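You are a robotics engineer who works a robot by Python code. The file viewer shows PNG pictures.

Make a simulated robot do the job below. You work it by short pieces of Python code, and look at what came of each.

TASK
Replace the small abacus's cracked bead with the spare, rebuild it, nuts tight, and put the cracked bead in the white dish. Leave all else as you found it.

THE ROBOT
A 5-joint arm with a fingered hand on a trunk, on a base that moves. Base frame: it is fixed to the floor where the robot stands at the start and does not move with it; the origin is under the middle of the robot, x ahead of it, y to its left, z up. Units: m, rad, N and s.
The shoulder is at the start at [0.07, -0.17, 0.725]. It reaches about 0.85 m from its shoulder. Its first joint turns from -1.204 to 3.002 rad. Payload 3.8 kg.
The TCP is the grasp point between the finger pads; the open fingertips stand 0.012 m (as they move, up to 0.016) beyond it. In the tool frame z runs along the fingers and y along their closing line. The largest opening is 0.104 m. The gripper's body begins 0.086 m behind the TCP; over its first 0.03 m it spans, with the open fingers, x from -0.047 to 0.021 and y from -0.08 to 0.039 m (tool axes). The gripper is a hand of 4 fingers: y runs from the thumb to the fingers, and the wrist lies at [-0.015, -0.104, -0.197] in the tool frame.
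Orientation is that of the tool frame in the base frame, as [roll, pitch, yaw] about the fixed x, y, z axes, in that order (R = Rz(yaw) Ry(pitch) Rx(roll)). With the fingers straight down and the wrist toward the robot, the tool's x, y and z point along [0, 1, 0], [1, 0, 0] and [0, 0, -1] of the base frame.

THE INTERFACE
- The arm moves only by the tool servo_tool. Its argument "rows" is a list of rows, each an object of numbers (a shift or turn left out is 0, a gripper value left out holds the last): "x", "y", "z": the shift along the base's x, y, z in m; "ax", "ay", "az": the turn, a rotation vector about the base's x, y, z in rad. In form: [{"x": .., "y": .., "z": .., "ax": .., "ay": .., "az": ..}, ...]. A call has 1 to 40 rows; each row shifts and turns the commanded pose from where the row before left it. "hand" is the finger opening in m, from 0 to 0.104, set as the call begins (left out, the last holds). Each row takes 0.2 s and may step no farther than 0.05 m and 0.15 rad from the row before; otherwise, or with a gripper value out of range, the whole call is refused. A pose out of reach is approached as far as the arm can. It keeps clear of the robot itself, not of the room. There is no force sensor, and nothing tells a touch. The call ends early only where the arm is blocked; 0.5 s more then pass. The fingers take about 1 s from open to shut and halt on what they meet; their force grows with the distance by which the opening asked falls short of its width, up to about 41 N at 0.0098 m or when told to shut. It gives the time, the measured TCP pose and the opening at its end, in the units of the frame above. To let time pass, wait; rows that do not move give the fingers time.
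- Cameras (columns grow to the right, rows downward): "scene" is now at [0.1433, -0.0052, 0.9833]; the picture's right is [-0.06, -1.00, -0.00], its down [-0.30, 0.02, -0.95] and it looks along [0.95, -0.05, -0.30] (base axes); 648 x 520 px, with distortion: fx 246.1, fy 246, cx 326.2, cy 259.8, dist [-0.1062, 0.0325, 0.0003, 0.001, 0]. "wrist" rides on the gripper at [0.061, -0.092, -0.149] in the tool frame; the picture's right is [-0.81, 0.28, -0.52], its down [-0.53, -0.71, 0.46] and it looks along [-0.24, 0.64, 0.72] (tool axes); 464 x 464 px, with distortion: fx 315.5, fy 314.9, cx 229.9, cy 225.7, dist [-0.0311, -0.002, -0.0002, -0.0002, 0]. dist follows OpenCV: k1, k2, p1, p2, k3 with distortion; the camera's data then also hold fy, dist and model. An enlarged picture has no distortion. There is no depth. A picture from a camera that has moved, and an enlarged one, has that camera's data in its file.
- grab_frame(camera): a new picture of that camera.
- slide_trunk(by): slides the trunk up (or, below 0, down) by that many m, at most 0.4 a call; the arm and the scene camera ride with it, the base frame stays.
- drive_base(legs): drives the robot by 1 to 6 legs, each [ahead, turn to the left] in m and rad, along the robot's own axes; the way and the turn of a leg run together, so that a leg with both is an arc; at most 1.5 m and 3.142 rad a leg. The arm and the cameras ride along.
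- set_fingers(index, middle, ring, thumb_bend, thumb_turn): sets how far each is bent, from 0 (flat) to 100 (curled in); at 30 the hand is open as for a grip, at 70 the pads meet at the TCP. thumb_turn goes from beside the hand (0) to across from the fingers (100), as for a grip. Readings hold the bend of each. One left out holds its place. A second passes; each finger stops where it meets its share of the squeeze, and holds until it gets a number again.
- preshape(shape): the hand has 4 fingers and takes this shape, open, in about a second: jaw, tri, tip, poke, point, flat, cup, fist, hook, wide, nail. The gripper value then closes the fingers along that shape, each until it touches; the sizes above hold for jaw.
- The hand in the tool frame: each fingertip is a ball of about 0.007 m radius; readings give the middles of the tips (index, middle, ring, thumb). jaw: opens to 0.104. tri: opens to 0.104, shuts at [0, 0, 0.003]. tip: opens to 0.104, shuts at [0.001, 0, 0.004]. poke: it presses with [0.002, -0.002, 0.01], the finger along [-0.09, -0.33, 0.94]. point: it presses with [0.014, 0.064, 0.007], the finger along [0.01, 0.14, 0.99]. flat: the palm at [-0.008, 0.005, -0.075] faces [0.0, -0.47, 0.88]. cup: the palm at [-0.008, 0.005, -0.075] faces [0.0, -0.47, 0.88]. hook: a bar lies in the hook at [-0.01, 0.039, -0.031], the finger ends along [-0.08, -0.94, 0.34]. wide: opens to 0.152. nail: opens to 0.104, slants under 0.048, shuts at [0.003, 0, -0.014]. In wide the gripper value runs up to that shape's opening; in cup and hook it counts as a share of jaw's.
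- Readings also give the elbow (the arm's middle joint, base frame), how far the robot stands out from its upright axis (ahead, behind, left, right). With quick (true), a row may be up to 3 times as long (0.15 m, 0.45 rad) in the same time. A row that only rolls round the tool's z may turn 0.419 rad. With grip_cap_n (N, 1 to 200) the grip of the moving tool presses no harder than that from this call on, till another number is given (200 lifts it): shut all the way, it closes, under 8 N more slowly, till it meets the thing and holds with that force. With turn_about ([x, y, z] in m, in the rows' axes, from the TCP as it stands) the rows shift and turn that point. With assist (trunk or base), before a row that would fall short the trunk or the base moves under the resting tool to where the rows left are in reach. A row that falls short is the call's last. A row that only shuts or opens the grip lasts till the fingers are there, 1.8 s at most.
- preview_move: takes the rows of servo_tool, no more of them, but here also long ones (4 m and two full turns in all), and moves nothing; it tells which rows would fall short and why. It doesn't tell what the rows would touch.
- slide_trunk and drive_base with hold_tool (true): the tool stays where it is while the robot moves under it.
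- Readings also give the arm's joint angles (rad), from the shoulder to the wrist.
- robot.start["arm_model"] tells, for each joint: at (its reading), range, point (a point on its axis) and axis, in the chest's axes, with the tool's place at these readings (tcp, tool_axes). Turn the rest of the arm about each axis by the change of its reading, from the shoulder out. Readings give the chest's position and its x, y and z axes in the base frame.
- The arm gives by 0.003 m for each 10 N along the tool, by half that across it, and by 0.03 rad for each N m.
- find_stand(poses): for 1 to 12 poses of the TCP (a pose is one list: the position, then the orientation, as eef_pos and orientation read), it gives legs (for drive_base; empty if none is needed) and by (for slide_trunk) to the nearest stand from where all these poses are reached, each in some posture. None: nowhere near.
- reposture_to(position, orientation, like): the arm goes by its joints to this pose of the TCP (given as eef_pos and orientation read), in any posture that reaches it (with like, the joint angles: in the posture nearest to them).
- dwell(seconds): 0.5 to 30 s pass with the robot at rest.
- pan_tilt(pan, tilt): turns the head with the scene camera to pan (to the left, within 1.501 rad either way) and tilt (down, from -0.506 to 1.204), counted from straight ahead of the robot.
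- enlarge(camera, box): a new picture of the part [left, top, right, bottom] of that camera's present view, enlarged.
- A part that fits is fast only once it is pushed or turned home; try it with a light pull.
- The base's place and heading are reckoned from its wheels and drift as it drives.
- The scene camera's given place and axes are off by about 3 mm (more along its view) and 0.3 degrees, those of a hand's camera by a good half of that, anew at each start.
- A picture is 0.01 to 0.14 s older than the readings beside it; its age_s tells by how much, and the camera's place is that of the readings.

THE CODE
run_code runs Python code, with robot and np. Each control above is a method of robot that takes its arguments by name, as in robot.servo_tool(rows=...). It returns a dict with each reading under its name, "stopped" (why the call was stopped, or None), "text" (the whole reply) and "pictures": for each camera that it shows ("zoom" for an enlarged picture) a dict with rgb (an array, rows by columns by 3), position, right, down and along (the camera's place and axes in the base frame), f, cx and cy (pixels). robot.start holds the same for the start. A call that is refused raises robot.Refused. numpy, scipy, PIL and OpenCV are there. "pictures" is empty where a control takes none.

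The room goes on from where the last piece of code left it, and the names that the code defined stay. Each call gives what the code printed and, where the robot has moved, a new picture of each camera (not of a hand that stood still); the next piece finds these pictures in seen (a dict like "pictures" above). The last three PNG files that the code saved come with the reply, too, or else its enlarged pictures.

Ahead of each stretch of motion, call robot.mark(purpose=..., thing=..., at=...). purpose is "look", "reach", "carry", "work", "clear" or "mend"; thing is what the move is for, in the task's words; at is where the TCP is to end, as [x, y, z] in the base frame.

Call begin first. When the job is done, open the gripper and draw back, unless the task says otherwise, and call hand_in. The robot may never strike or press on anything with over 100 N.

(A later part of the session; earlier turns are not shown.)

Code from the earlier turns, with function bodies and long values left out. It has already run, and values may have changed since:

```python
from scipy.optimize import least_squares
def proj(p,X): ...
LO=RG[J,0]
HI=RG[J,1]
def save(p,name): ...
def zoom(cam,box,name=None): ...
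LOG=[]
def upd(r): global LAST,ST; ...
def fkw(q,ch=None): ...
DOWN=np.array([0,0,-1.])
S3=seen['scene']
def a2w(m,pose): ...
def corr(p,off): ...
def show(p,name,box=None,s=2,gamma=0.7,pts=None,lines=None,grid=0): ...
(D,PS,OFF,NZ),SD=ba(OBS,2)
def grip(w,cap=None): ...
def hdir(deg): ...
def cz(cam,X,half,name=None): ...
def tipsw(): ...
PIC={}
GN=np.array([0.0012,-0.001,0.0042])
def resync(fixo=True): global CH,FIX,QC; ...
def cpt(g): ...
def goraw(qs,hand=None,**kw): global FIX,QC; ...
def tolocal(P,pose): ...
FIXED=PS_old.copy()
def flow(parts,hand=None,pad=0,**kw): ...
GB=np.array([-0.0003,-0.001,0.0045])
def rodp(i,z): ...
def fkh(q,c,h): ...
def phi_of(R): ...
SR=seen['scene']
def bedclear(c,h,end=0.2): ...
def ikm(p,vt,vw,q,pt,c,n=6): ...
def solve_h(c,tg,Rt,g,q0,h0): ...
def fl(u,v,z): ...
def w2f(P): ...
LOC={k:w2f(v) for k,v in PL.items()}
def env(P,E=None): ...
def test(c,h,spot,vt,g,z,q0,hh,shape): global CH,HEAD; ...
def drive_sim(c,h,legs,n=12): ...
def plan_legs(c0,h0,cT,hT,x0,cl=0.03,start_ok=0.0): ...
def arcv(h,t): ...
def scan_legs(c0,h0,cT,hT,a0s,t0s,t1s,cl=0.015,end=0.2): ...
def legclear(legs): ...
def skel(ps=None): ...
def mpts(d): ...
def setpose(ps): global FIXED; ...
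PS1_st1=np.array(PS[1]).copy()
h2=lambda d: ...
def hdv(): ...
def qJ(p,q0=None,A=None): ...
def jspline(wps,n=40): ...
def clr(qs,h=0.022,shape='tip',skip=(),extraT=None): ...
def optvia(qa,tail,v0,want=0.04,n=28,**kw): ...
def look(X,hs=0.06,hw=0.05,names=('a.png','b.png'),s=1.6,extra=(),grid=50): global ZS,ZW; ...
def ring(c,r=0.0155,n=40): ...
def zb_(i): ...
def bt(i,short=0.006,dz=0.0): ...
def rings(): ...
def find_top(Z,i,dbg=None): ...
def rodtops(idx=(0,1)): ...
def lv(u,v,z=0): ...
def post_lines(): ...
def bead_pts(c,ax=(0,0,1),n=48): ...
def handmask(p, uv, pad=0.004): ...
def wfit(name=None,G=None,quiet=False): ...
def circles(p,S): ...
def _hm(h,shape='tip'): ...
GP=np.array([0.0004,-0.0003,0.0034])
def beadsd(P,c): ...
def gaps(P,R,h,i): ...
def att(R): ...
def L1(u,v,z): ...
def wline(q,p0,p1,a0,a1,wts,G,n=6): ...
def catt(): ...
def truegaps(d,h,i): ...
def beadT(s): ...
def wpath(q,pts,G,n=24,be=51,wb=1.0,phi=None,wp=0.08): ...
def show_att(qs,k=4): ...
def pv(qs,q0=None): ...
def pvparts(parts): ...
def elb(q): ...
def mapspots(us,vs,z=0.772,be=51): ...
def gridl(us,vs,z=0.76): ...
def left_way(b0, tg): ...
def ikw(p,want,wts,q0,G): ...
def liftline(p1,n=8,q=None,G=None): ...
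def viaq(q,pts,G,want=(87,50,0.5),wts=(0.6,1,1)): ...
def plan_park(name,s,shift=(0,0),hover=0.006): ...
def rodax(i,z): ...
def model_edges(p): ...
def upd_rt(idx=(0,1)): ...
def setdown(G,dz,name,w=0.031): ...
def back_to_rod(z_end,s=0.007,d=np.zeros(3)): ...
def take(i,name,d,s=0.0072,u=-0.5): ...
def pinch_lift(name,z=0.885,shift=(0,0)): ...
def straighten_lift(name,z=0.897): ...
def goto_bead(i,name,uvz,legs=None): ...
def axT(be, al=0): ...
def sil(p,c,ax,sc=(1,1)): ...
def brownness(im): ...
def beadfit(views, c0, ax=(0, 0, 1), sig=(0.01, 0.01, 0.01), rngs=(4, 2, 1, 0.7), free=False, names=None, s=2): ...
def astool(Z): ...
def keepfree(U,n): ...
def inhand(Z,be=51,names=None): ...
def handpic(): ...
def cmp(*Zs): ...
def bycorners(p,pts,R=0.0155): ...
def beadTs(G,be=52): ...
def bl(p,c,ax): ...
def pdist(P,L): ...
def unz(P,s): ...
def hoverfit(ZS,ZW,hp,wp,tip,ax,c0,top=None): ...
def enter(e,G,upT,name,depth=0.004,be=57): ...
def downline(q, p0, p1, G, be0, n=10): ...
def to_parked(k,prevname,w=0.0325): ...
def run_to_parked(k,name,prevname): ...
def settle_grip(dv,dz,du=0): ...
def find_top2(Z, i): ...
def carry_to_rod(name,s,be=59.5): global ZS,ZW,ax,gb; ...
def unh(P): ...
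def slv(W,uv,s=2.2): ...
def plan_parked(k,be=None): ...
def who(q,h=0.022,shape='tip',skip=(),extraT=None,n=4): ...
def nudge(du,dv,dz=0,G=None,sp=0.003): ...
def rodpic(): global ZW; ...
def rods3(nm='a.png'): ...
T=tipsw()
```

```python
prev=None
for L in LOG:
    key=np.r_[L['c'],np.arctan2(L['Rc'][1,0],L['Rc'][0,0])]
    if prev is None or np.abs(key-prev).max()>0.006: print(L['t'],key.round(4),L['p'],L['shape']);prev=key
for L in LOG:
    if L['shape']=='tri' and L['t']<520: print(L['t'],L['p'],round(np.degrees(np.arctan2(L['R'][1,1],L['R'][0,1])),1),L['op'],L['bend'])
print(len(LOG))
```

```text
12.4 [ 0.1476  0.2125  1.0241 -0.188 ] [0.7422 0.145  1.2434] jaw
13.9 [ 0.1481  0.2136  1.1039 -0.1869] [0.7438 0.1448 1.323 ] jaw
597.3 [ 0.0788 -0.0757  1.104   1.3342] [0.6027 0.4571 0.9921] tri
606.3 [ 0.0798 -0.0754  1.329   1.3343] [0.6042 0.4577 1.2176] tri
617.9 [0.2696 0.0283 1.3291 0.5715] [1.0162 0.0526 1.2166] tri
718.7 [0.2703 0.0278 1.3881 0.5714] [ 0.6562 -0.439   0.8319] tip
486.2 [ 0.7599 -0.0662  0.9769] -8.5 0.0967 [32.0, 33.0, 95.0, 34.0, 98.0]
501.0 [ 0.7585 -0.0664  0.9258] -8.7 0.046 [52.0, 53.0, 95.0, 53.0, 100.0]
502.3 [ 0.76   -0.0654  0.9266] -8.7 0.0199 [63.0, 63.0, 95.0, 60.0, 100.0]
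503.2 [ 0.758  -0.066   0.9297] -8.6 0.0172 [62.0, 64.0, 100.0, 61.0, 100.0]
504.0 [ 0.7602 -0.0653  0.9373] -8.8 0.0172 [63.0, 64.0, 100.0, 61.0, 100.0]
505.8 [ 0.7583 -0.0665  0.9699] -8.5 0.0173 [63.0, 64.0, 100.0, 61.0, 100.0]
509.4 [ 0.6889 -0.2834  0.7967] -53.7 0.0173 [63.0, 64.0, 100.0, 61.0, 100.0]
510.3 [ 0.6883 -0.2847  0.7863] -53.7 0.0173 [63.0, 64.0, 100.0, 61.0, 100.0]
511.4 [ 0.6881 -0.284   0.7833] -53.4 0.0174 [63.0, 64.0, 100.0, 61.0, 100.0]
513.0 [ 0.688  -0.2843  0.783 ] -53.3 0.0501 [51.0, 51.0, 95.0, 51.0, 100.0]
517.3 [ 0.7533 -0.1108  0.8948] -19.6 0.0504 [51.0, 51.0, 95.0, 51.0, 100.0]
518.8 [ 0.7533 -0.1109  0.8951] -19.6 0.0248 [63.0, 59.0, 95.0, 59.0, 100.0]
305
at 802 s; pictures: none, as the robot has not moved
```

```python
def upq(p,c,h,G,q0=None):
    q0=np.array([0.3,0.3,1.5,-1.5,0.]) if q0 is None else q0
    def f(q):
        P,R=fkh(q,c,h);return np.r_[P+R@G-p,0.2*(R[:,2]-DOWN)]
    r=least_squares(f,np.clip(q0,LO+1e-3,HI-1e-3),bounds=(LO,HI),xtol=1e-12,ftol=1e-12);R=fkh(r.x,c,h)[1]
    return r.x,np.sqrt(2*r.cost),np.degrees(np.arctan2(R[1,1],R[0,1]))
QU=[L['q'] for L in LOG if abs(L['t']-501.0)<0.05][0];print(QU)
from scipy.optimize import brentq
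ab=np.degrees(PS[1][2]);byaw=np.degrees(LOC['barsyaw']+FIXED[2]);print('abacus yaw',ab,'bars yaw',byaw)
pts=dict(beam=fl(*LOC['beam']),nutL=fl(*LOC['nutL'][:2],0.772),nutR=fl(*LOC['nutR'][:2],0.772),w1=fl(*LOC['w1']),cr=fl(0.127,-0.10,0.768))
print(pts)
for cx,cy in ((0.1432,0.2035),(0.189,0.206),(0.189,0.19),(0.165,0.20),(0.189,0.16),(0.21,0.18),(0.16,0.15)):
    c=np.array([cx,cy,1.104]);h=brentq(lambda h:upq(a2w((0,0,0.92),PS[1]),c,h,GB,QU)[2]-ab,-0.6,0.3)
    o=[round(upq(a2w((0,0,z),PS[1]),c,h,GB,QU)[2],2) for z in (0.96,0.92,0.877)]
    print((cx,cy),round(h,3),o,{k:(round(upq(p,c,h,GB,QU)[2],1),round(upq(p,c,h,GB,QU)[1],4),np.minimum(upq(p,c,h,GB,QU)[0]-LO,HI-upq(p,c,h,GB,QU)[0]).min().round(2)) for k,p in pts.items()},'top',[np.round(upq(a2w((u,0,0.975),PS[1]),c,h,GB,QU)[0][3],2) for u in (-0.0935,0,0.0935)])
```

```text
[ 0.897  0.007  1.6   -1.852 -0.054]
abacus yaw -7.895358416902744 bars yaw -50.28726510378142
{'beam': array([ 0.689 , -0.2851,  0.7875]), 'nutL': array([ 0.6348, -0.4929,  0.772 ]), 'nutR': array([ 0.7064, -0.4442,  0.772 ]), 'w1': array([ 0.7663, -0.3383,  0.7708]), 'cr': array([ 0.6401, -0.1741,  0.768 ])}
(0.1432, 0.2035) -0.234 [np.float64(-8.05), np.float64(-7.9), np.float64(-7.82)] {'beam': (np.float64(-46.4), np.float64(0.0), np.float64(0.48)), 'nutL': (np.float64(-68.8), np.float64(0.0), np.float64(0.67)), 'nutR': (np.float64(-54.1), np.float64(0.0), np.float64(0.44)), 'w1': (np.float64(-41.5), np.float64(0.0), np.float64(0.67)), 'cr': (np.float64(-33.4), np.float64(0.0), np.float64(0.36))} top [np.float64(-1.89), np.float64(-1.91), np.float64(-1.89)]
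(0.189, 0.206) -0.264 [np.float64(-8.07), np.float64(-7.9), np.float64(-7.84)] {'beam': (np.float64(-50.5), np.float64(0.0), np.float64(0.39)), 'nutL': (np.float64(-76.8), np.float64(0.0), np.float64(0.69)), 'nutR': (np.float64(-61.8), np.float64(0.0), np.float64(0.79)), 'w1': (np.float64(-46.1), np.float64(0.0), np.float64(0.73)), 'cr': (np.float64(-36.2), np.float64(0.0), np.float64(0.29))} top [np.float64(-2.01), np.float64(-2.01), np.float64(-2.01)]
(0.189, 0.19) -0.212 [np.float64(-7.95), np.float64(-7.9), np.float64(-7.87)] {'beam': (np.float64(-52.6), np.float64(0.0), np.float64(0.34)), 'nutL': (np.float64(-82.3), np.float64(0.0), np.float64(0.59)), 'nutR': (np.float64(-65.6), np.float64(0.0), np.float64(0.69)), 'w1': (np.float64(-48.2), np.float64(0.0), np.float64(0.66)), 'cr': (np.float64(-36.7), np.float64(0.0), np.float64(0.26))} top [np.float64(-2.01), np.float64(-2.01), np.float64(-2.01)]
(0.165, 0.2) -0.233 [np.float64(-8.04), np.float64(-7.9), np.float64(-7.84)] {'beam': (np.float64(-48.9), np.float64(0.0), np.float64(0.42)), 'nutL': (np.float64(-74.2), np.float64(0.0), np.float64(0.73)), 'nutR': (np.float64(-59.3), np.float64(0.0), np.float64(0.71)), 'w1': (np.float64(-44.4), np.float64(0.0), np.float64(0.73)), 'cr': (np.float64(-34.9), np.float64(0.0), np.float64(0.32))} top [np.float64(-1.97), np.float64(-1.98), np.float64(-1.96)]
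(0.189, 0.16) -0.117 [np.float64(-7.51), np.float64(-7.9), np.float64(-7.95)] {'beam': (np.float64(-57.0), np.float64(0.0), np.float64(0.24)), 'nutL': (np.float64(-95.2), np.float64(0.0), np.float64(0.39)), 'nutR': (np.float64(-73.7), np.float64(0.0), np.float64(0.53)), 'w1': (np.float64(-52.4), np.float64(0.0), np.float64(0.54)), 'cr': (np.float64(-37.5), np.float64(0.0), np.float64(0.21))} top [np.float64(-2.01), np.float64(-2.01), np.float64(-2.01)]
(0.21, 0.18) -0.19 [np.float64(-7.89), np.float64(-7.9), np.float64(-7.89)] {'beam': (np.float64(-56.2), np.float64(0.0), np.float64(0.26)), 'nutL': (np.float64(-90.9), np.float64(0.0), np.float64(0.45)), 'nutR': (np.float64(-71.6), np.float64(0.0), np.float64(0.57)), 'w1': (np.float64(-51.7), np.float64(0.0), np.float64(0.56)), 'cr': (np.float64(-38.3), np.float64(0.0), np.float64(0.22))} top [np.float64(-2.01), np.float64(-2.01), np.float64(-2.01)]
(0.16, 0.15) -0.076 [np.float64(-7.54), np.float64(-7.9), np.float64(-7.92)] {'beam': (np.float64(-55.0), np.float64(0.0), np.float64(0.27)), 'nutL': (np.float64(-92.0), np.float64(0.0), np.float64(0.42)), 'nutR': (np.float64(-70.9), np.float64(0.0), np.float64(0.57)), 'w1': (np.float64(-50.4), np.float64(0.0), np.float64(0.59)), 'cr': (np.float64(-36.0), np.float64(0.0), np.float64(0.23))} top [np.float64(-2.01), np.float64(-2.01), np.float64(-2.01)]
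at 802 s; pictures: none, as the robot has not moved
```

```python
for t in (486.2,501.0,505.8,511.4):
    L=[L for L in LOG if abs(L['t']-t)<0.05][0];h=np.arctan2(L['Rc'][1,0],L['Rc'][0,0]);P,R=fkh(L['q'],L['c'],h)
    print(t,L['c'],round(h,4),P,L['p'],R[:,2].round(3),L['R'][:,2].round(3),np.degrees(np.arctan2(R[1,1],R[0,1])).round(2),L['q'])
    print('   ',upq(L['p'],L['c'],h,np.zeros(3),L['q']))
for L in LOG:
    if 519<L['t']<600: print(L['t'],L['p'],L['c'],round(np.arctan2(L['Rc'][1,0],L['Rc'][0,0]),4),round(np.degrees(np.arctan2(L['R'][1,1],L['R'][0,1])),1),L['R'][:,2].round(3),L['op'],L['bend'][:2],L['bend'][3])
```

```text
486.2 [0.1494 0.2129 1.1037] -0.187 [ 0.7594 -0.0657  0.9766] [ 0.7599 -0.0662  0.9769] [-0.007 -0.036 -0.999] [-0.007 -0.034 -0.999] -8.58 [ 1.011  0.007  1.578 -1.944 -0.054]
    (array([ 1.0097,  0.0118,  1.5799, -1.9439,  0.0105]), np.float64(7.233330488533025e-10), np.float64(-11.761811391192571))
501.0 [0.1494 0.2129 1.1037] -0.187 [ 0.7598 -0.0658  0.9262] [ 0.7585 -0.0664  0.9258] [-0.007 -0.036 -0.999] [-0.007 -0.036 -0.999] -8.56 [ 0.897  0.007  1.6   -1.852 -0.054]
    (array([ 0.8907,  0.0127,  1.6105, -1.8556,  0.0133]), np.float64(1.3183855159525267e-10), np.float64(-11.886303759588728))
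505.8 [0.1494 0.2129 1.1037] -0.1869 [ 0.7601 -0.0647  0.9706] [ 0.7583 -0.0665  0.9699] [-0.006 -0.035 -0.999] [-0.007 -0.035 -0.999] -8.48 [ 0.997  0.005  1.581 -1.932 -0.054]
    (array([ 0.9903,  0.0131,  1.5925, -1.9372,  0.012 ]), np.float64(2.7031687398530944e-09), np.float64(-11.880070781733867))
511.4 [0.1492 0.2129 1.1037] -0.187 [ 0.689  -0.2834  0.7823] [ 0.6881 -0.284   0.7833] [ 0.008  0.012 -1.   ] [ 0.008  0.011 -1.   ] -53.26 [ 0.616  0.41   1.45  -1.548  0.597]
    (array([ 0.6144,  0.4115,  1.4552, -1.5472,  0.5742]), np.float64(7.299619483774708e-09), np.float64(-52.157893079013526))
520.9 [ 0.7517 -0.1116  0.9515] [0.1494 0.2129 1.1036] -0.187 -19.4 [-0.002  0.001 -1.   ] 0.0243 [64.0, 60.0] 60.0
524.8 [ 0.694  -0.3845  0.7757] [0.1493 0.2128 1.1037] -0.187 -61.0 [ 0.     0.003 -1.   ] 0.0243 [64.0, 61.0] 60.0
526.2 [ 0.6939 -0.3847  0.7755] [0.1493 0.2128 1.1037] -0.187 -61.0 [-0.001  0.002 -1.   ] 0.0467 [52.0, 53.0] 52.0
530.7 [ 0.7587 -0.0665  0.8969] [0.1494 0.2129 1.1037] -0.187 -12.1 [ 0.007  0.002 -1.   ] 0.0479 [52.0, 52.0] 52.0
532.2 [ 0.7589 -0.0665  0.8967] [0.1494 0.2129 1.1037] -0.187 -12.1 [ 0.007  0.002 -1.   ] 0.0236 [63.0, 60.0] 59.0
534.2 [ 0.7589 -0.0673  0.9516] [0.1494 0.2129 1.1037] -0.187 -12.1 [ 0.007  0.002 -1.   ] 0.0228 [64.0, 61.0] 59.0
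537.9 [ 0.7291 -0.3611  0.7764] [0.1493 0.2128 1.1037] -0.187 -53.1 [ 0.002 -0.001 -1.   ] 0.022 [65.0, 61.0] 60.0
539.3 [ 0.7291 -0.3608  0.7763] [0.1493 0.2128 1.1037] -0.187 -53.1 [ 0.002 -0.001 -1.   ] 0.0467 [52.0, 52.0] 53.0
543.7 [ 0.7663 -0.021   0.8958] [0.1494 0.2129 1.1037] -0.187 -3.9 [ 0.003 -0.    -1.   ] 0.0464 [52.0, 52.0] 53.0
545.4 [ 0.7662 -0.0212  0.8961] [0.1494 0.2129 1.1037] -0.187 -3.9 [ 0.005 -0.    -1.   ] 0.0256 [61.0, 60.0] 60.0
547.0 [ 0.7639 -0.0236  0.9516] [0.1494 0.2129 1.1037] -0.187 -3.9 [ 0.005 -0.001 -1.   ] 0.0253 [61.0, 60.0] 60.0
551.0 [ 0.7652 -0.3361  0.7764] [0.1494 0.2127 1.1037] -0.187 -45.9 [ 0.003  0.    -1.   ] 0.0253 [62.0, 60.0] 60.0
552.3 [ 0.7652 -0.3361  0.7766] [0.1494 0.2128 1.1037] -0.187 -45.9 [ 0.003  0.    -1.   ] 0.0457 [52.0, 52.0] 52.0
556.7 [ 0.7576 -0.0667  0.8818] [0.1494 0.2128 1.1037] -0.187 -8.2 [-0.005 -0.041 -0.999] 0.0435 [53.0, 53.0] 54.0
558.4 [ 0.7574 -0.0669  0.8815] [0.1493 0.2128 1.1037] -0.187 -8.1 [-0.004 -0.041 -0.999] 0.021 [62.0, 62.0] 62.0
559.5 [ 0.7592 -0.0657  0.8937] [0.1495 0.213  1.1036] -0.1868 -8.1 [-0.004 -0.041 -0.999] 0.0203 [62.0, 63.0] 62.0
560.9 [ 0.759  -0.0649  0.9098] [0.1493 0.2132 1.1037] -0.1869 -8.1 [ 0.001 -0.042 -0.999] 0.0131 [71.0, 71.0] 65.0
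562.1 [ 0.758  -0.0652  0.9084] [0.1494 0.2129 1.1037] -0.1871 -8.2 [-0.008 -0.038 -0.999] 0.0452 [52.0, 52.0] 53.0
563.2 [ 0.7604 -0.0545  0.8934] [0.1495 0.2129 1.1037] -0.1869 -11.3 [ 0.005  0.02  -1.   ] 0.0453 [52.0, 52.0] 52.0
564.7 [ 0.7607 -0.0549  0.8929] [0.1495 0.2127 1.1036] -0.187 -11.2 [ 0.001  0.018 -1.   ] 0.0202 [63.0, 63.0] 61.0
566.3 [ 0.7608 -0.0546  0.8929] [0.1494 0.2132 1.1037] -0.1869 -17.1 [ 0.017  0.087 -0.996] 0.0182 [64.0, 62.0] 62.0
567.8 [ 0.7604 -0.0526  0.888 ] [0.1494 0.2127 1.1036] -0.1872 -15.3 [ 0.008  0.068 -0.998] 0.018 [64.0, 63.0] 62.0
568.7 [ 0.7612 -0.0541  0.8971] [0.1492 0.213  1.1037] -0.1867 -15.4 [ 0.008  0.068 -0.998] 0.0176 [64.0, 62.0] 62.0
569.6 [ 0.7617 -0.0544  0.903 ] [0.1495 0.2128 1.1037] -0.1871 -17.0 [ 0.015  0.085 -0.996] 0.0174 [64.0, 62.0] 62.0
571.1 [ 0.7614 -0.0531  0.9096] [0.1496 0.213  1.1037] -0.1868 -16.8 [ 0.016  0.084 -0.996] 0.0173 [64.0, 62.0] 62.0
572.1 [ 0.7602 -0.0541  0.9156] [0.1496 0.2129 1.1036] -0.187 -16.9 [ 0.013  0.084 -0.996] 0.017 [64.0, 62.0] 62.0
573.1 [ 0.7612 -0.0549  0.925 ] [0.1473 0.2129 1.1044] -0.1871 -16.9 [ 0.014  0.082 -0.997] 0.0175 [64.0, 62.0] 62.0
574.2 [ 0.7599 -0.0556  0.9302] [0.1482 0.2124 1.1037] -0.1868 -17.0 [ 0.015  0.081 -0.997] 0.0175 [64.0, 62.0] 61.0
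576.8 [ 0.7609 -0.055   0.9665] [0.1483 0.2124 1.1037] -0.187 -17.7 [ 0.016  0.089 -0.996] 0.0181 [63.0, 64.0] 61.0
580.9 [ 0.6996 -0.2774  0.8019] [0.1482 0.2122 1.1038] -0.187 -52.8 [ 0.059  0.004 -0.998] 0.018 [64.0, 63.0] 60.0
582.0 [ 0.6975 -0.2732  0.7933] [0.1482 0.2123 1.1038] -0.187 -53.8 [ 0.067  0.021 -0.998] 0.018 [64.0, 63.0] 60.0
583.3 [ 0.6969 -0.2738  0.793 ] [0.148  0.2125 1.1038] -0.1869 -53.7 [ 0.066  0.017 -0.998] 0.0181 [64.0, 63.0] 60.0
584.7 [ 0.6961 -0.2737  0.7926] [0.1481 0.2123 1.1038] -0.187 -53.7 [ 0.066  0.017 -0.998] 0.0443 [53.0, 53.0] 53.0
587.1 [ 0.7058 -0.2848  0.9922] [0.1482 0.2124 1.1037] -0.187 -46.9 [-0.002 -0.001 -1.   ] 0.0446 [53.0, 53.0] 53.0
597.3 [0.6027 0.4571 0.9921] [ 0.0788 -0.0757  1.104 ] 1.3342 40.3 [ 0.  0. -1.] 0.0446 [53.0, 53.0] 53.0
598.6 [0.6027 0.457  0.9921] [ 0.0788 -0.0757  1.104 ] 1.3343 40.3 [ 0.  0. -1.] 0.0446 [53.0, 53.0] 53.0
at 802 s; pictures: none, as the robot has not moved
```

```python
def yq(p,a,c,h,G,q0):
    def f(q):
        P,R=fkh(q,c,h);return np.r_[P+R@G-p,0.2*(R[:,1]-hdir(a))]
    r=least_squares(f,np.clip(q0,LO+1e-3,HI-1e-3),bounds=(LO,HI),xtol=1e-12,ftol=1e-12);R=fkh(r.x,c,h)[1]
    return r.x,np.sqrt(2*r.cost),np.degrees(np.arcsin(R[2,0]))
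def strange(p,c,h):
    q0,_,a0=upq(p,c,h,GN,QU);out={}
    for sg in (1,-1):
        q=q0
        for d in range(0,70,5):
            a=round(a0/5)*5+sg*d;q,e,l=yq(p,a,c,h,GN,q)
            if e>1e-4 or elb(q)<0: break
            out[a]=(round(l),round(float(np.minimum(q-LO,HI-q).min()),2))
    return dict(sorted(out.items()))
c1=np.array([0.1494,0.2129,1.1037])
for s in (-1,1): print('old',s,strange(a2w((s*D['Ls'],0,0.935),PS1_st1),c1,-0.187))
for zt in (1.104,1.14):
  for cx,cy in ((0.18,0.203),):
    c=np.array([cx,cy,zt]);h=brentq(lambda h:upq(a2w((0,0,0.92),PS[1]),c,h,GB,QU)[2]-ab,-0.6,0.3);print(c,h,[round(upq(a2w((0,0,z),PS[1]),c,h,GB,QU)[2],2) for z in (0.96,0.92,0.877)],{k:(round(upq(p,c,h,GB,QU)[2],1),round(upq(p,c,h,GB,QU)[1],4)) for k,p in pts.items()})
    for s in (-1,1): print(s,strange(a2w((s*D['Ls'],0,0.935),PS[1]),c,h))
```

```text
old -1 {-60: (85, 0.21), -55: (66, 0.25), -50: (54, 0.27), -45: (44, 0.27), -40: (37, 0.28), -35: (31, 0.25), -30: (26, 0.21), -25: (21, 0.19), -20: (17, 0.17), -15: (13, 0.16), -10: (9, 0.15), -5: (6, 0.15), 0: (3, 0.14), 5: (-1, 0.14), 10: (-4, 0.15), 15: (-7, 0.15), 20: (-11, 0.16), 25: (-15, 0.17), 30: (-19, 0.18), 35: (-23, 0.19), 40: (-28, 0.17), 45: (-35, 0.16), 50: (-44, 0.14)}
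old 1 {-70: (41, 0.36), -65: (32, 0.25), -60: (26, 0.2), -55: (20, 0.17), -50: (16, 0.15), -45: (12, 0.14), -40: (8, 0.14), -35: (5, 0.14), -30: (1, 0.14), -25: (-2, 0.15), -20: (-5, 0.15), -15: (-9, 0.16), -10: (-12, 0.17), -5: (-16, 0.18), 0: (-19, 0.2), 5: (-23, 0.22), 10: (-28, 0.25), 15: (-33, 0.29), 20: (-39, 0.35), 25: (-47, 0.43), 30: (-56, 0.53), 35: (-69, 0.52)}
[0.18  0.203 1.104] -0.24973521866854054 [np.float64(-8.05), np.float64(-7.9), np.float64(-7.84)] {'beam': (np.float64(-50.0), np.float64(0.0)), 'nutL': (np.float64(-76.1), np.float64(0.0)), 'nutR': (np.float64(-61.0), np.float64(0.0)), 'w1': (np.float64(-45.6), np.float64(0.0)), 'cr': (np.float64(-35.7), np.float64(0.0))}
-1 {-55: (68, 0.11), -50: (58, 0.15), -45: (49, 0.17), -40: (41, 0.18), -35: (35, 0.18), -30: (29, 0.18), -25: (25, 0.15), -20: (20, 0.12), -15: (16, 0.1), -10: (13, 0.09), -5: (9, 0.08), 0: (6, 0.08), 5: (3, 0.08), 10: (-1, 0.08), 15: (-4, 0.08), 20: (-7, 0.08), 25: (-11, 0.08), 30: (-15, 0.09), 35: (-19, 0.1), 40: (-23, 0.09), 45: (-29, 0.08), 50: (-36, 0.06), 55: (-48, 0.02)}
1 {-70: (46, 0.38), -65: (35, 0.24), -60: (28, 0.17), -55: (23, 0.13), -50: (18, 0.11), -45: (14, 0.09), -40: (10, 0.09), -35: (6, 0.08), -30: (3, 0.08), -25: (0, 0.08), -20: (-3, 0.09), -15: (-7, 0.1), -10: (-10, 0.11), -5: (-14, 0.12), 0: (-17, 0.13), 5: (-21, 0.15), 10: (-26, 0.18), 15: (-31, 0.21), 20: (-36, 0.26), 25: (-43, 0.34), 30: (-53, 0.44), 35: (-66, 0.43)}
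[0.18  0.203 1.14 ] -0.24879184097954343 [np.float64(-7.96), np.float64(-7.9), np.float64(-7.93)] {'beam': (np.float64(-49.1), np.float64(0.0)), 'nutL': (np.float64(-74.9), np.float64(0.0)), 'nutR': (np.float64(-60.1), np.float64(0.0)), 'w1': (np.float64(-45.0), np.float64(0.0)), 'cr': (np.float64(-34.7), np.float64(0.0))}
-1 {-55: (66, 0.12), -50: (56, 0.15), -45: (48, 0.17), -40: (41, 0.18), -35: (34, 0.18), -30: (29, 0.19), -25: (25, 0.19), -20: (20, 0.18), -15: (17, 0.18), -10: (13, 0.17), -5: (9, 0.16), 0: (6, 0.15), 5: (3, 0.15), 10: (0, 0.15), 15: (-4, 0.14), 20: (-7, 0.13), 25: (-10, 0.13), 30: (-14, 0.12), 35: (-18, 0.11), 40: (-23, 0.09), 45: (-29, 0.08), 50: (-37, 0.05), 55: (-52, 0.0)}
1 {-70: (47, 0.5), -65: (36, 0.34), -60: (28, 0.26), -55: (23, 0.21), -50: (18, 0.19), -45: (14, 0.17), -40: (10, 0.16), -35: (6, 0.16), -30: (3, 0.16), -25: (0, 0.16), -20: (-4, 0.16), -15: (-7, 0.17), -10: (-10, 0.18), -5: (-14, 0.19), 0: (-17, 0.21), 5: (-21, 0.23), 10: (-26, 0.26), 15: (-31, 0.29), 20: (-36, 0.35), 25: (-43, 0.43), 30: (-52, 0.44), 35: (-66, 0.43)}
at 802 s; pictures: none, as the robot has not moved
```

```python
cT=np.array([0.183,0.203,1.135]);hT=brentq(lambda h:upq(a2w((0,0,0.92),PS[1]),cT,h,GB,QU)[2]-ab,-0.6,0.3);print(hT)
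C0=np.array([0.2697,0.0287]);H0=0.5705
print('now',bedclear(C0,H0,0.16),'end',bedclear(cT[:2],hT,0.16))
res=scan_legs(C0,H0,cT,hT,[0,0.03,0.06,0.1,0.14,-0.03,-0.06,-0.1],np.arange(-1.6,1.61,0.2),np.arange(-2.4,2.41,0.15),cl=0.02,end=0.16)
k=0
for r in res:
    lc=legclear(r[2])
    if lc>0.03:
        print(r,lc);k+=1
        if k>14: break
# turn, straight, turn
d=cT[:2]-C0;hb=np.arctan2(-d[1],-d[0]);legs=[[0,hb-H0],[-np.linalg.norm(d),0],[0,hT-hb]];print(np.round(legs,3),min(bedclear(c,h,0.16) for c,h in drive_sim(C0,H0,legs,20)),legclear(legs))
```

```text
-0.2503261116227846
now 0.1086547966598837 end 0.28362385036305415
(np.float64(1.079), np.float64(0.057), [[0.03, -1.6], [-0.204, -0.0], [-0.01, 0.779]], np.float64(0.3)) 0.035
(np.float64(1.14), np.float64(0.057), [[0.03, -1.6], [-0.242, 0.15], [0.033, 0.629]], np.float64(0.3)) 0.035
(np.float64(1.158), np.float64(0.052), [[0.03, -1.4], [-0.227, -0.3], [0.016, 0.879]], np.float64(0.3)) 0.032
(np.float64(1.158), np.float64(0.057), [[0.03, -1.6], [-0.164, -0.15], [-0.054, 0.929]], np.float64(0.3)) 0.035
(np.float64(1.191), np.float64(0.052), [[0.03, -1.4], [-0.279, -0.15], [0.073, 0.729]], np.float64(0.3)) 0.032
(np.float64(1.206), np.float64(0.052), [[0.03, -1.4], [-0.174, -0.45], [-0.042, 1.029]], np.float64(0.3)) 0.032
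(np.float64(1.219), np.float64(0.045), [[-0.03, -1.6], [-0.26, -0.0], [0.094, 0.779]], np.float64(0.27)) 0.066
(np.float64(1.22), np.float64(0.057), [[0.03, -1.6], [-0.28, 0.3], [0.075, 0.479]], np.float64(0.3)) 0.035
(np.float64(1.221), np.float64(0.052), [[0.03, -1.4], [-0.329, -0.0], [0.128, 0.579]], np.float64(0.3)) 0.032
(np.float64(1.229), np.float64(0.045), [[-0.03, -1.6], [-0.23, -0.15], [0.059, 0.929]], np.float64(0.27)) 0.066
(np.float64(1.237), np.float64(0.045), [[-0.03, -1.6], [-0.199, -0.3], [0.023, 1.079]], np.float64(0.27)) 0.066
(np.float64(1.237), np.float64(0.057), [[0.03, -1.6], [-0.124, -0.3], [-0.098, 1.079]], np.float64(0.3)) 0.035
(np.float64(1.272), np.float64(0.045), [[-0.03, -1.6], [-0.167, -0.45], [-0.015, 1.229]], np.float64(0.27)) 0.066
(np.float64(1.282), np.float64(0.045), [[-0.03, -1.6], [-0.289, 0.15], [0.128, 0.629]], np.float64(0.27)) 0.066
(np.float64(1.286), np.float64(0.052), [[0.03, -1.4], [-0.12, -0.6], [-0.101, 1.179]], np.float64(0.3)) 0.032
[[ 0.    -1.68 ]
 [-0.195  0.   ]
 [ 0.     0.859]] 0.04239578567824395 0.046
at 802 s; pictures: none, as the robot has not moved
```

```python
pics={k:v for k,v in globals().items() if isinstance(v,dict) and 'rgb' in v and 'along' in v}
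print({k:(v['rgb'].shape[:2],np.round(v['position'],2).tolist(),np.round(v['along'],2).tolist(),round(v['f'])) for k,v in pics.items() if v['f']<330})
print({k:(v['rgb'].shape[:2],np.round(v['position'],2).tolist(),np.round(v['along'],2).tolist(),round(v['f'])) for k,v in PIC.items() if v['f']<330})
save(zoom('scene',(448,360,648,520)),'a.png')
save(robot.start['pictures']['scene'],'b.png')
```

```text
{'S0': ((520, 648), [0.14, -0.01, 0.98], [0.95, -0.05, -0.3], 246), 'W0': ((464, 464), [0.47, -0.52, 0.82], [0.76, 0.6, -0.25], 316), '_': ((464, 464), [0.59, -0.09, 0.91], [0.8, 0.53, -0.27], 316), 'S1': ((520, 648), [0.14, -0.01, 1.25], [0.81, -0.08, -0.58], 246), 'W1': ((464, 464), [0.51, 0.11, 1.39], [0.65, -0.24, -0.72], 316), 'S2': ((520, 648), [0.28, 0.18, 1.25], [0.78, -0.23, -0.58], 246), 'W2': ((464, 464), [0.66, 0.22, 1.39], [0.59, -0.36, -0.72], 316), 'S3': ((520, 648), [0.28, 0.18, 1.33], [0.78, -0.23, -0.58], 246), 'W3': ((464, 464), [0.69, 0.08, 1.14], [0.66, -0.21, -0.72], 316), 'w': ((464, 464), [0.49, 0.44, 1.14], [0.65, 0.23, -0.72], 316), 'S4': ((520, 648), [0.28, 0.18, 1.33], [0.78, -0.23, -0.58], 246), 'W4': ((464, 464), [0.66, 0.08, 1.1], [0.66, -0.2, -0.72], 316), 'S3c': ((520, 648), [0.28, 0.18, 1.33], [0.78, -0.23, -0.58], 246), 'p_': ((520, 648), [0.28, 0.18, 1.33], [0.78, -0.23, -0.58], 246), 'SR': ((520, 648), [0.15, -0.04, 1.29], [0.4, -0.07, -0.91], 246), 'SL': ((520, 648), [0.02, -0.01, 1.3], [-0.52, 0.16, -0.84], 246), 'pw': ((464, 464), [0.58, -0.09, 0.89], [0.81, 0.53, -0.25], 316), 'WT': ((464, 464), [0.06, -0.09, -0.15], [-0.24, 0.64, 0.73], 316)}
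Traceback (most recent call last):
  File "code228", line 3, in <module>
    print({k:(v['rgb'].shape[:2],np.round(v['position'],2).tolist(),np.round(v['along'],2).tolist(),round(v['f'])) for k,v in PIC.items() if v['f']<330})
                                                                                                                                             ~^^^^^
TypeError: tuple indices must be integers or slices, not str
at 802 s; pictures: none, as the robot has not moved
```

```python
show(SR,'a.png',None,1.6);show(S3,'b.png',None,1.6);show(zoom('scene',(448,360,648,520)),'c.png',None,1.3)
```

```text
at 802 s; pictures: a.png, b.png, c.png
```

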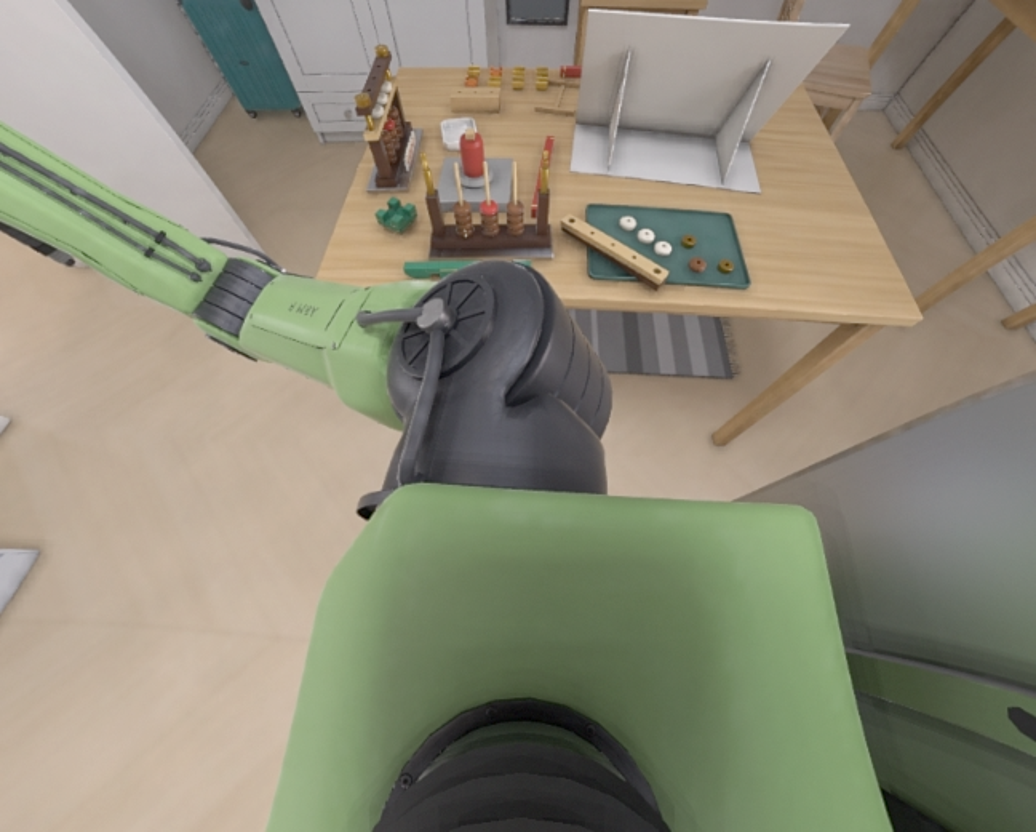

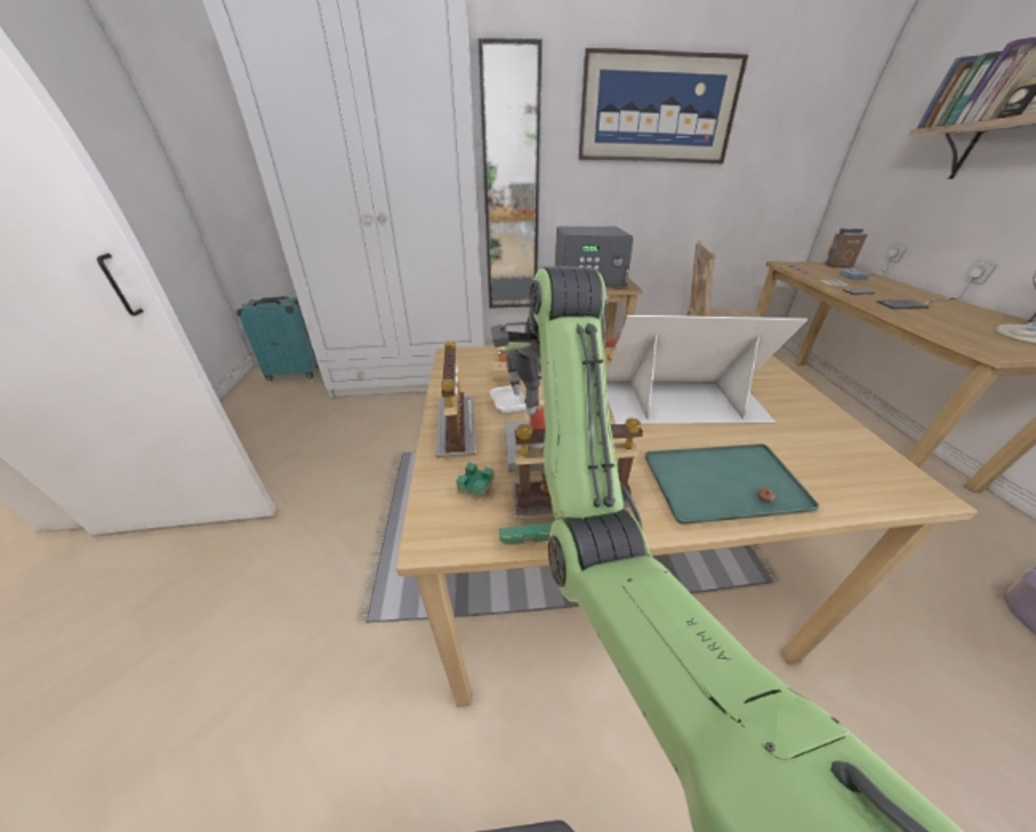

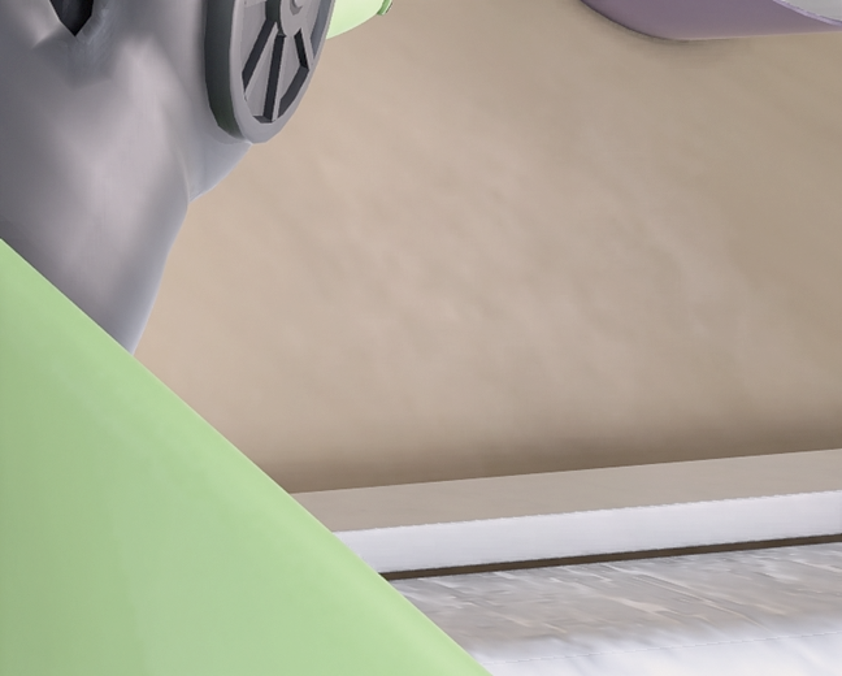

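```python
qTR,e_,y_=upq(pts['beam']+[0,0,0.065],cT,hT,GB,QU);print(qTR,e_,y_,fkw(qTR)[0])
p0=cpt(GP);a0=catt();qa=wline(QC,p0,p0+lv(0,-0.003,0.03),a0,a0+[4,0,0],(0.05,1,1),GP,4)
for s in np.linspace(0,1,11):
    q=qa[-1]*(1-s)+qTR*s;print(round(s,1),fkw(q)[0].round(3),round(clr([q],0.016)[0]*1000),round(elb(q),3),fkw(q)[1][:,2].round(2))
```

```text
[ 0.6338  0.3687  1.6195 -1.7035  0.5037] 1.3610637174706509e-12 -50.99044559745439 [0.9728 0.0665 1.1106]
0.0 [ 0.756 -0.069  0.948] 18 0.284 [ 0.7   0.12 -0.71]
0.1 [ 0.811 -0.08   0.956] 50 0.272 [ 0.73 -0.03 -0.68]
0.2 [ 0.858 -0.09   0.966] 78 0.26 [ 0.72 -0.17 -0.68]
0.3 [ 0.895 -0.096  0.977] 79 0.248 [ 0.67 -0.27 -0.69]
0.4 [ 0.925 -0.097  0.987] 98 0.238 [ 0.59 -0.34 -0.73]
0.5 [ 0.947 -0.09   0.998] 105 0.231 [ 0.5  -0.37 -0.79]
0.6 [ 0.963 -0.074  1.011] 116 0.23 [ 0.39 -0.35 -0.85]
0.7 [ 0.973 -0.049  1.026] 131 0.234 [ 0.29 -0.29 -0.91]
0.8 [ 0.979 -0.016  1.047] 130 0.246 [ 0.19 -0.21 -0.96]
0.9 [0.979 0.024 1.075] 132 0.263 [ 0.09 -0.11 -0.99]
1.0 [0.973 0.067 1.111] 155 0.283 [ 0.  0. -1.]
at 802 s; pictures: none, as the robot has not moved
```

```python
q2=jspline([qa[-1],qTR],24)
robot.mark(purpose='clear',thing='middle rod',at=[float(v) for v in fkw(qTR)[0]])
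flow([(qa,0.010),(q2,0.036)])
Zr=cz('scene',rodp(1,0.91),0.08);print([find_top2(Zr,i) for i in range(3)])
show(cz('scene',rodp(1,0.86),0.115),'a.png',None,1.6)
```

```text
t 807.9 n 28 stop None p [0.9722 0.0651 1.1107] err [-0.6 -1.4  0.1] bend [63.0, 93.0, 95.0, 64.0, 100.0] tip [0.0001, 0.0163, 0.0042]
[(array([0.6297, 0.3263]), np.float64(6.151433797423914)), (array([ 5.9197, -4.1681]), np.float64(8.32473717002771)), (array([8.9316, 9.8466]), np.float64(6.900626027021652))]
at 808 s; pictures: scene, wrist, a.png
```

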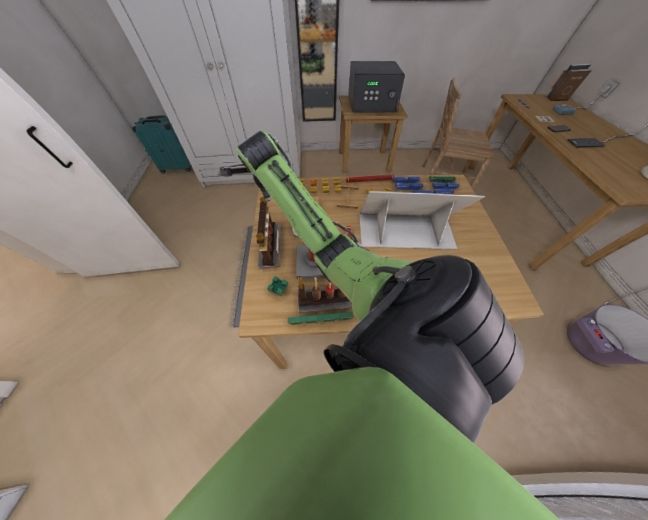

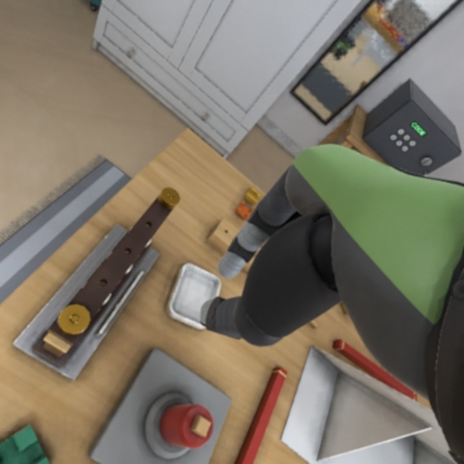

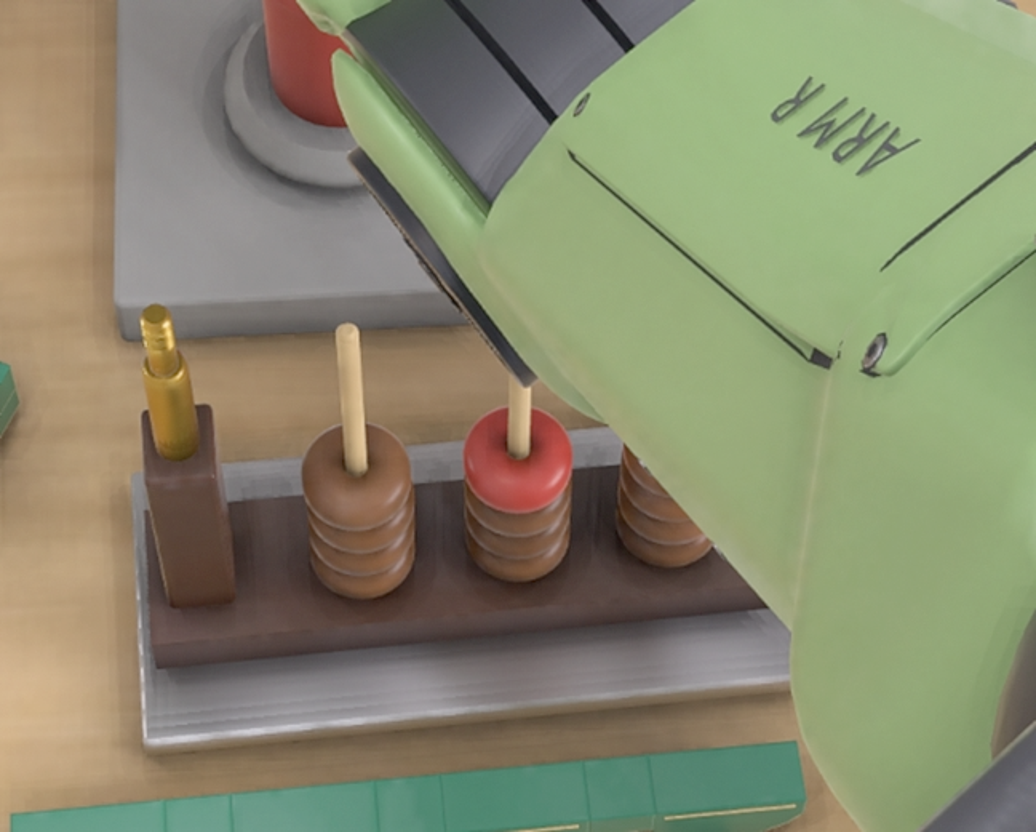

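```python
PIC['dish_w2']=corr(zoom('wrist',(140,230,270,360)),OFF['w']);PIC['dish_w2full']=corr(robot.grab_frame(camera='wrist')['pictures']['wrist'],OFF['w']);PS_st2=PS[1].copy();FIXED_st2=FIXED.copy()
d=cT[:2]-C0;hb=np.arctan2(-d[1],-d[0]);legs=[[0.0,float(hb-H0)],[float(-np.linalg.norm(d)),0.0],[0.0,float(hT-hb)]];print(legs)
robot.mark(purpose='reach',thing='beam',at=[float(v) for v in pts['beam']+[0,0,0.065]])
r=upd(robot.drive_base(legs=legs));print(r['text'][:900]);print(ST['c'],np.arctan2(ST['Rc'][1,0],ST['Rc'][0,0]),ST['p'])
```

```text
[[0.0, -1.67971625447589], [-0.1946724942050109, 0.0], [0.0, 0.8588901428531053]]
time: 815.9
eef_pos: [0.6924, -0.2728, 1.1106]
orientation: [-3.139, 0.006, 0.706]
opening: 0.0154
shape: tip
bend: [63.0, 93.0, 95.0, 64.0, 100.0]
fingertips: [[0.0001, 0.0163, 0.0042], [-0.0083, -0.0039, -0.0469], [-0.0249, -0.0072, -0.0553], [0.0007, -0.0169, 0.0028]]
joint angles: [0.628, 0.372, 0.0, 1.618, 0.0, -1.703, 0.506]
elbow: [0.3826, -0.1451, 1.1548]
trunk travel left (down, up): [-0.844, 0.096]
robot x, y, heading: [0.1662, 0.2047, -0.22]
stands out: [0.653, 0.272, 0.309, 0.407]
chest position: [0.174, 0.2018, 1.3926]
chest axes: [[0.9758, -0.2186, 0.0002], [0.2186, 0.9758, 0.0005], [-0.0003, -0.0005, 1.0]]
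head pan, tilt: [-0.822, 0.977]
[0.174  0.2018 1.3926] -0.22038272166538742 [ 0.6924 -0.2728  1.1106]
at 816 s; pictures: scene, wrist, 1711_zoom.png
```

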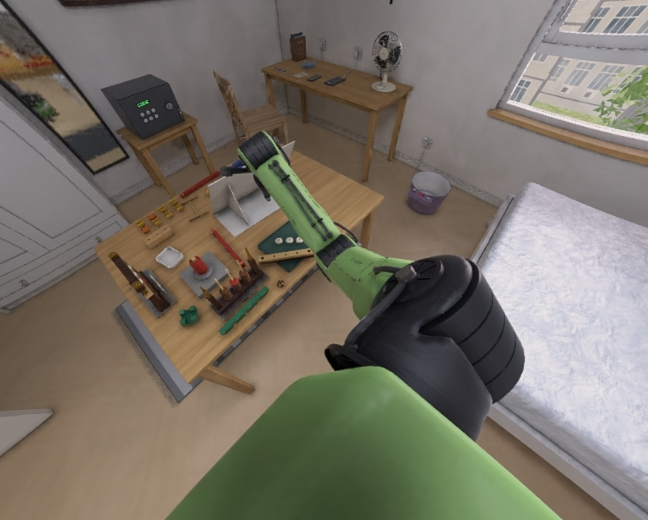

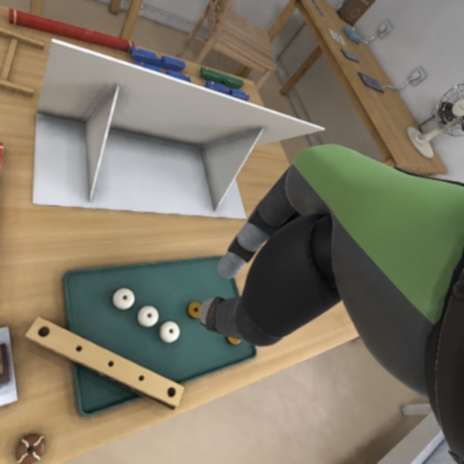

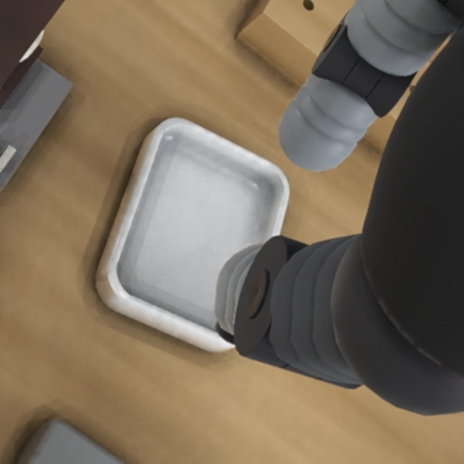

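```python
r=upd(robot.slide_trunk(by=float(1.135-1.3886)));print(r['time'],r['stopped'],ST['c'],np.arctan2(ST['Rc'][1,0],ST['Rc'][0,0]),ST['p'],r['robot x, y, heading'])
r=upd(robot.pan_tilt(pan=-0.08,tilt=0.66));print(r['time'],ST['c'],np.arctan2(ST['Rc'][1,0],ST['Rc'][0,0]),r['robot x, y, heading'])
HEAD=float(np.arctan2(ST['Rc'][1,0],ST['Rc'][0,0]));resync()
ZS=cz('scene',rodp(1,0.87),0.125);show(ZS,'a.png',None,1.8,lines=[proj(ZS,l) for l in skel()],grid=50)
```

```text
819.5 None [0.1753 0.2017 1.1384] -0.2210876224881144 [ 0.6948 -0.2728  0.8586] [0.1662, 0.2047, -0.222]
821.0 [0.1755 0.2016 1.1385] -0.2210876224881144 [0.1662, 0.2047, -0.222]
resync cmd-read mm [ 1.7  0.1 -1. ] CH [0.1764 0.204  1.1378] fix None
at 821 s; pictures: scene, wrist, a.png
```

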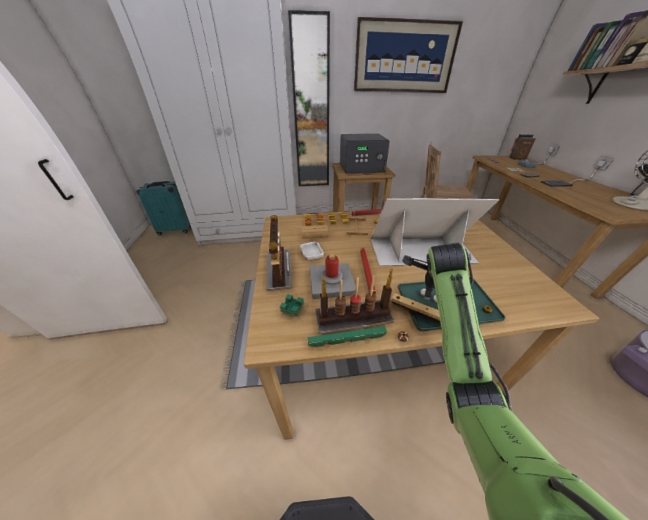

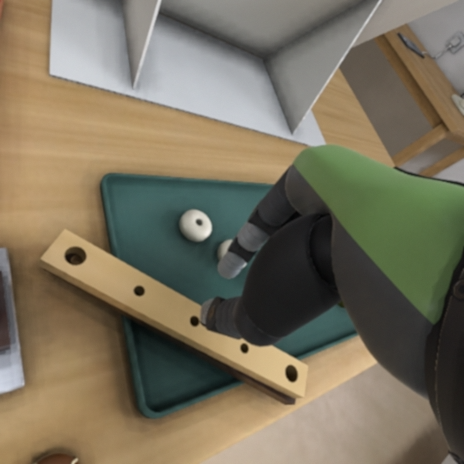

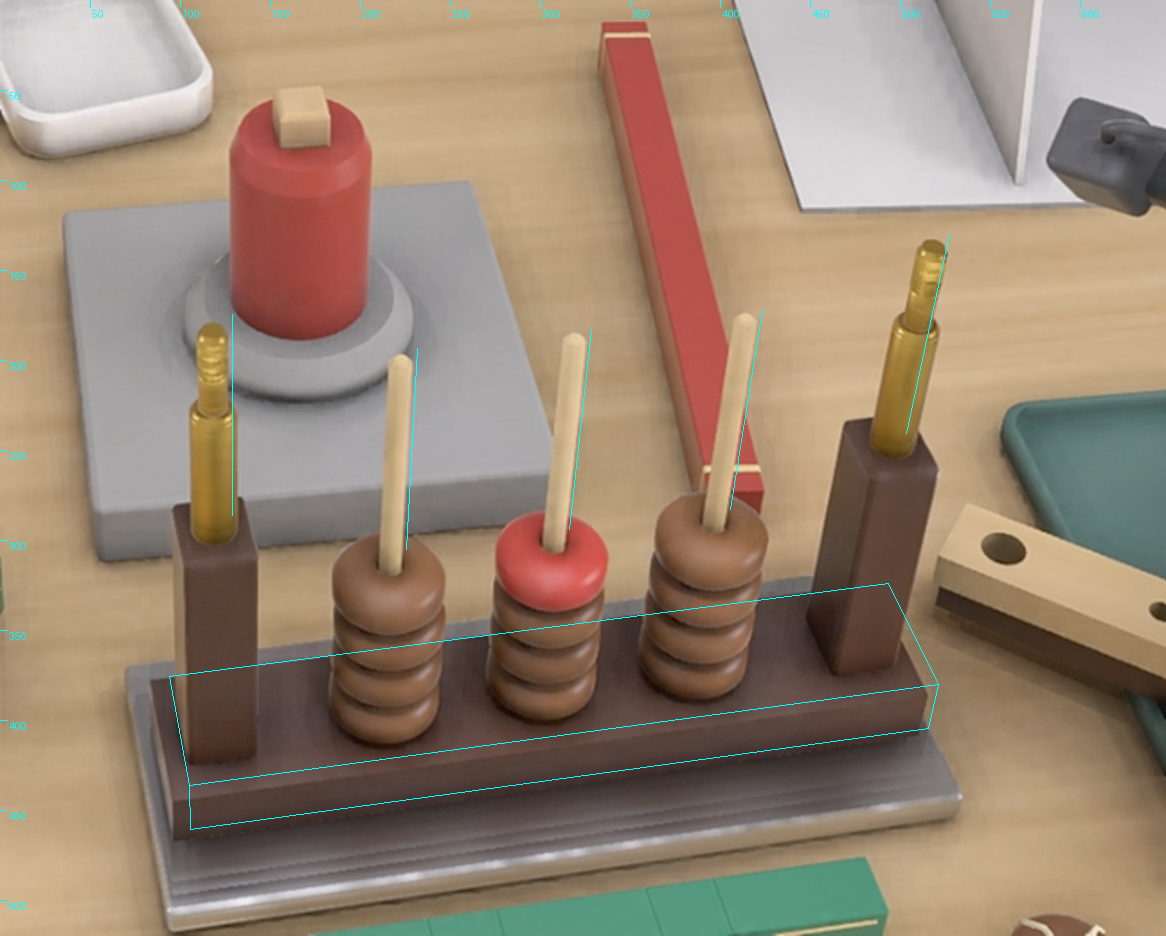

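```python
print({k:np.round(v,4).tolist() for k,v in mpts(D).items()})
PIC['dish_s3']=cz('scene',fl(-0.10,0.354,0.77),0.07)
ZA=cz('scene',a2w((-0.055,0,0.91),PS[1]),0.06);ZB=cz('scene',a2w((0.055,0,0.91),PS[1]),0.06)
show(ZA,'a.png',None,1.8,grid=50);show(ZB,'b.png',None,1.8,grid=50)
```

```text
{'NL': [-0.0935, 0.0, 0.9389], 'NR': [0.0935, 0.0, 0.9389], 'H1': [-0.0457, 0.0, 0.9267], 'H2': [0.0, 0.0, 0.9267], 'H3': [0.0457, 0.0, 0.9267], 'BFL': [-0.1094, -0.0126, 0.9267], 'BBL': [-0.1094, 0.0126, 0.9267], 'BFR': [0.1094, -0.0126, 0.9267], 'BFLb': [-0.1094, -0.0126, 0.915], 'BFRb': [0.1094, -0.0126, 0.915], 'MFL': [-0.1094, -0.0126, 0.883], 'MBL': [-0.1094, 0.0126, 0.883], 'MFR': [0.1094, -0.0126, 0.883], 'MFLb': [-0.1094, -0.0126, 0.871], 'WFL': [-0.1091, -0.0199, 0.788], 'WFLb': [-0.1091, -0.0199, 0.7689], 'PFL': [-0.1145, -0.0413, 0.7689], 'PFR': [0.1145, -0.0413, 0.7689], 'T1': [-0.0457, 0.0, 0.922], 'S1': [-0.0457, 0.0, 0.849], 'T2': [0.0, 0.0, 0.922], 'S2': [0.0, 0.0, 0.849], 'T3': [0.0457, 0.0, 0.922], 'S3': [0.0457, 0.0, 0.849], 'SL': [-0.0935, 0.0, 0.9412], 'SR': [0.0935, 0.0, 0.9412]}
at 821 s; pictures: a.png, b.png
```

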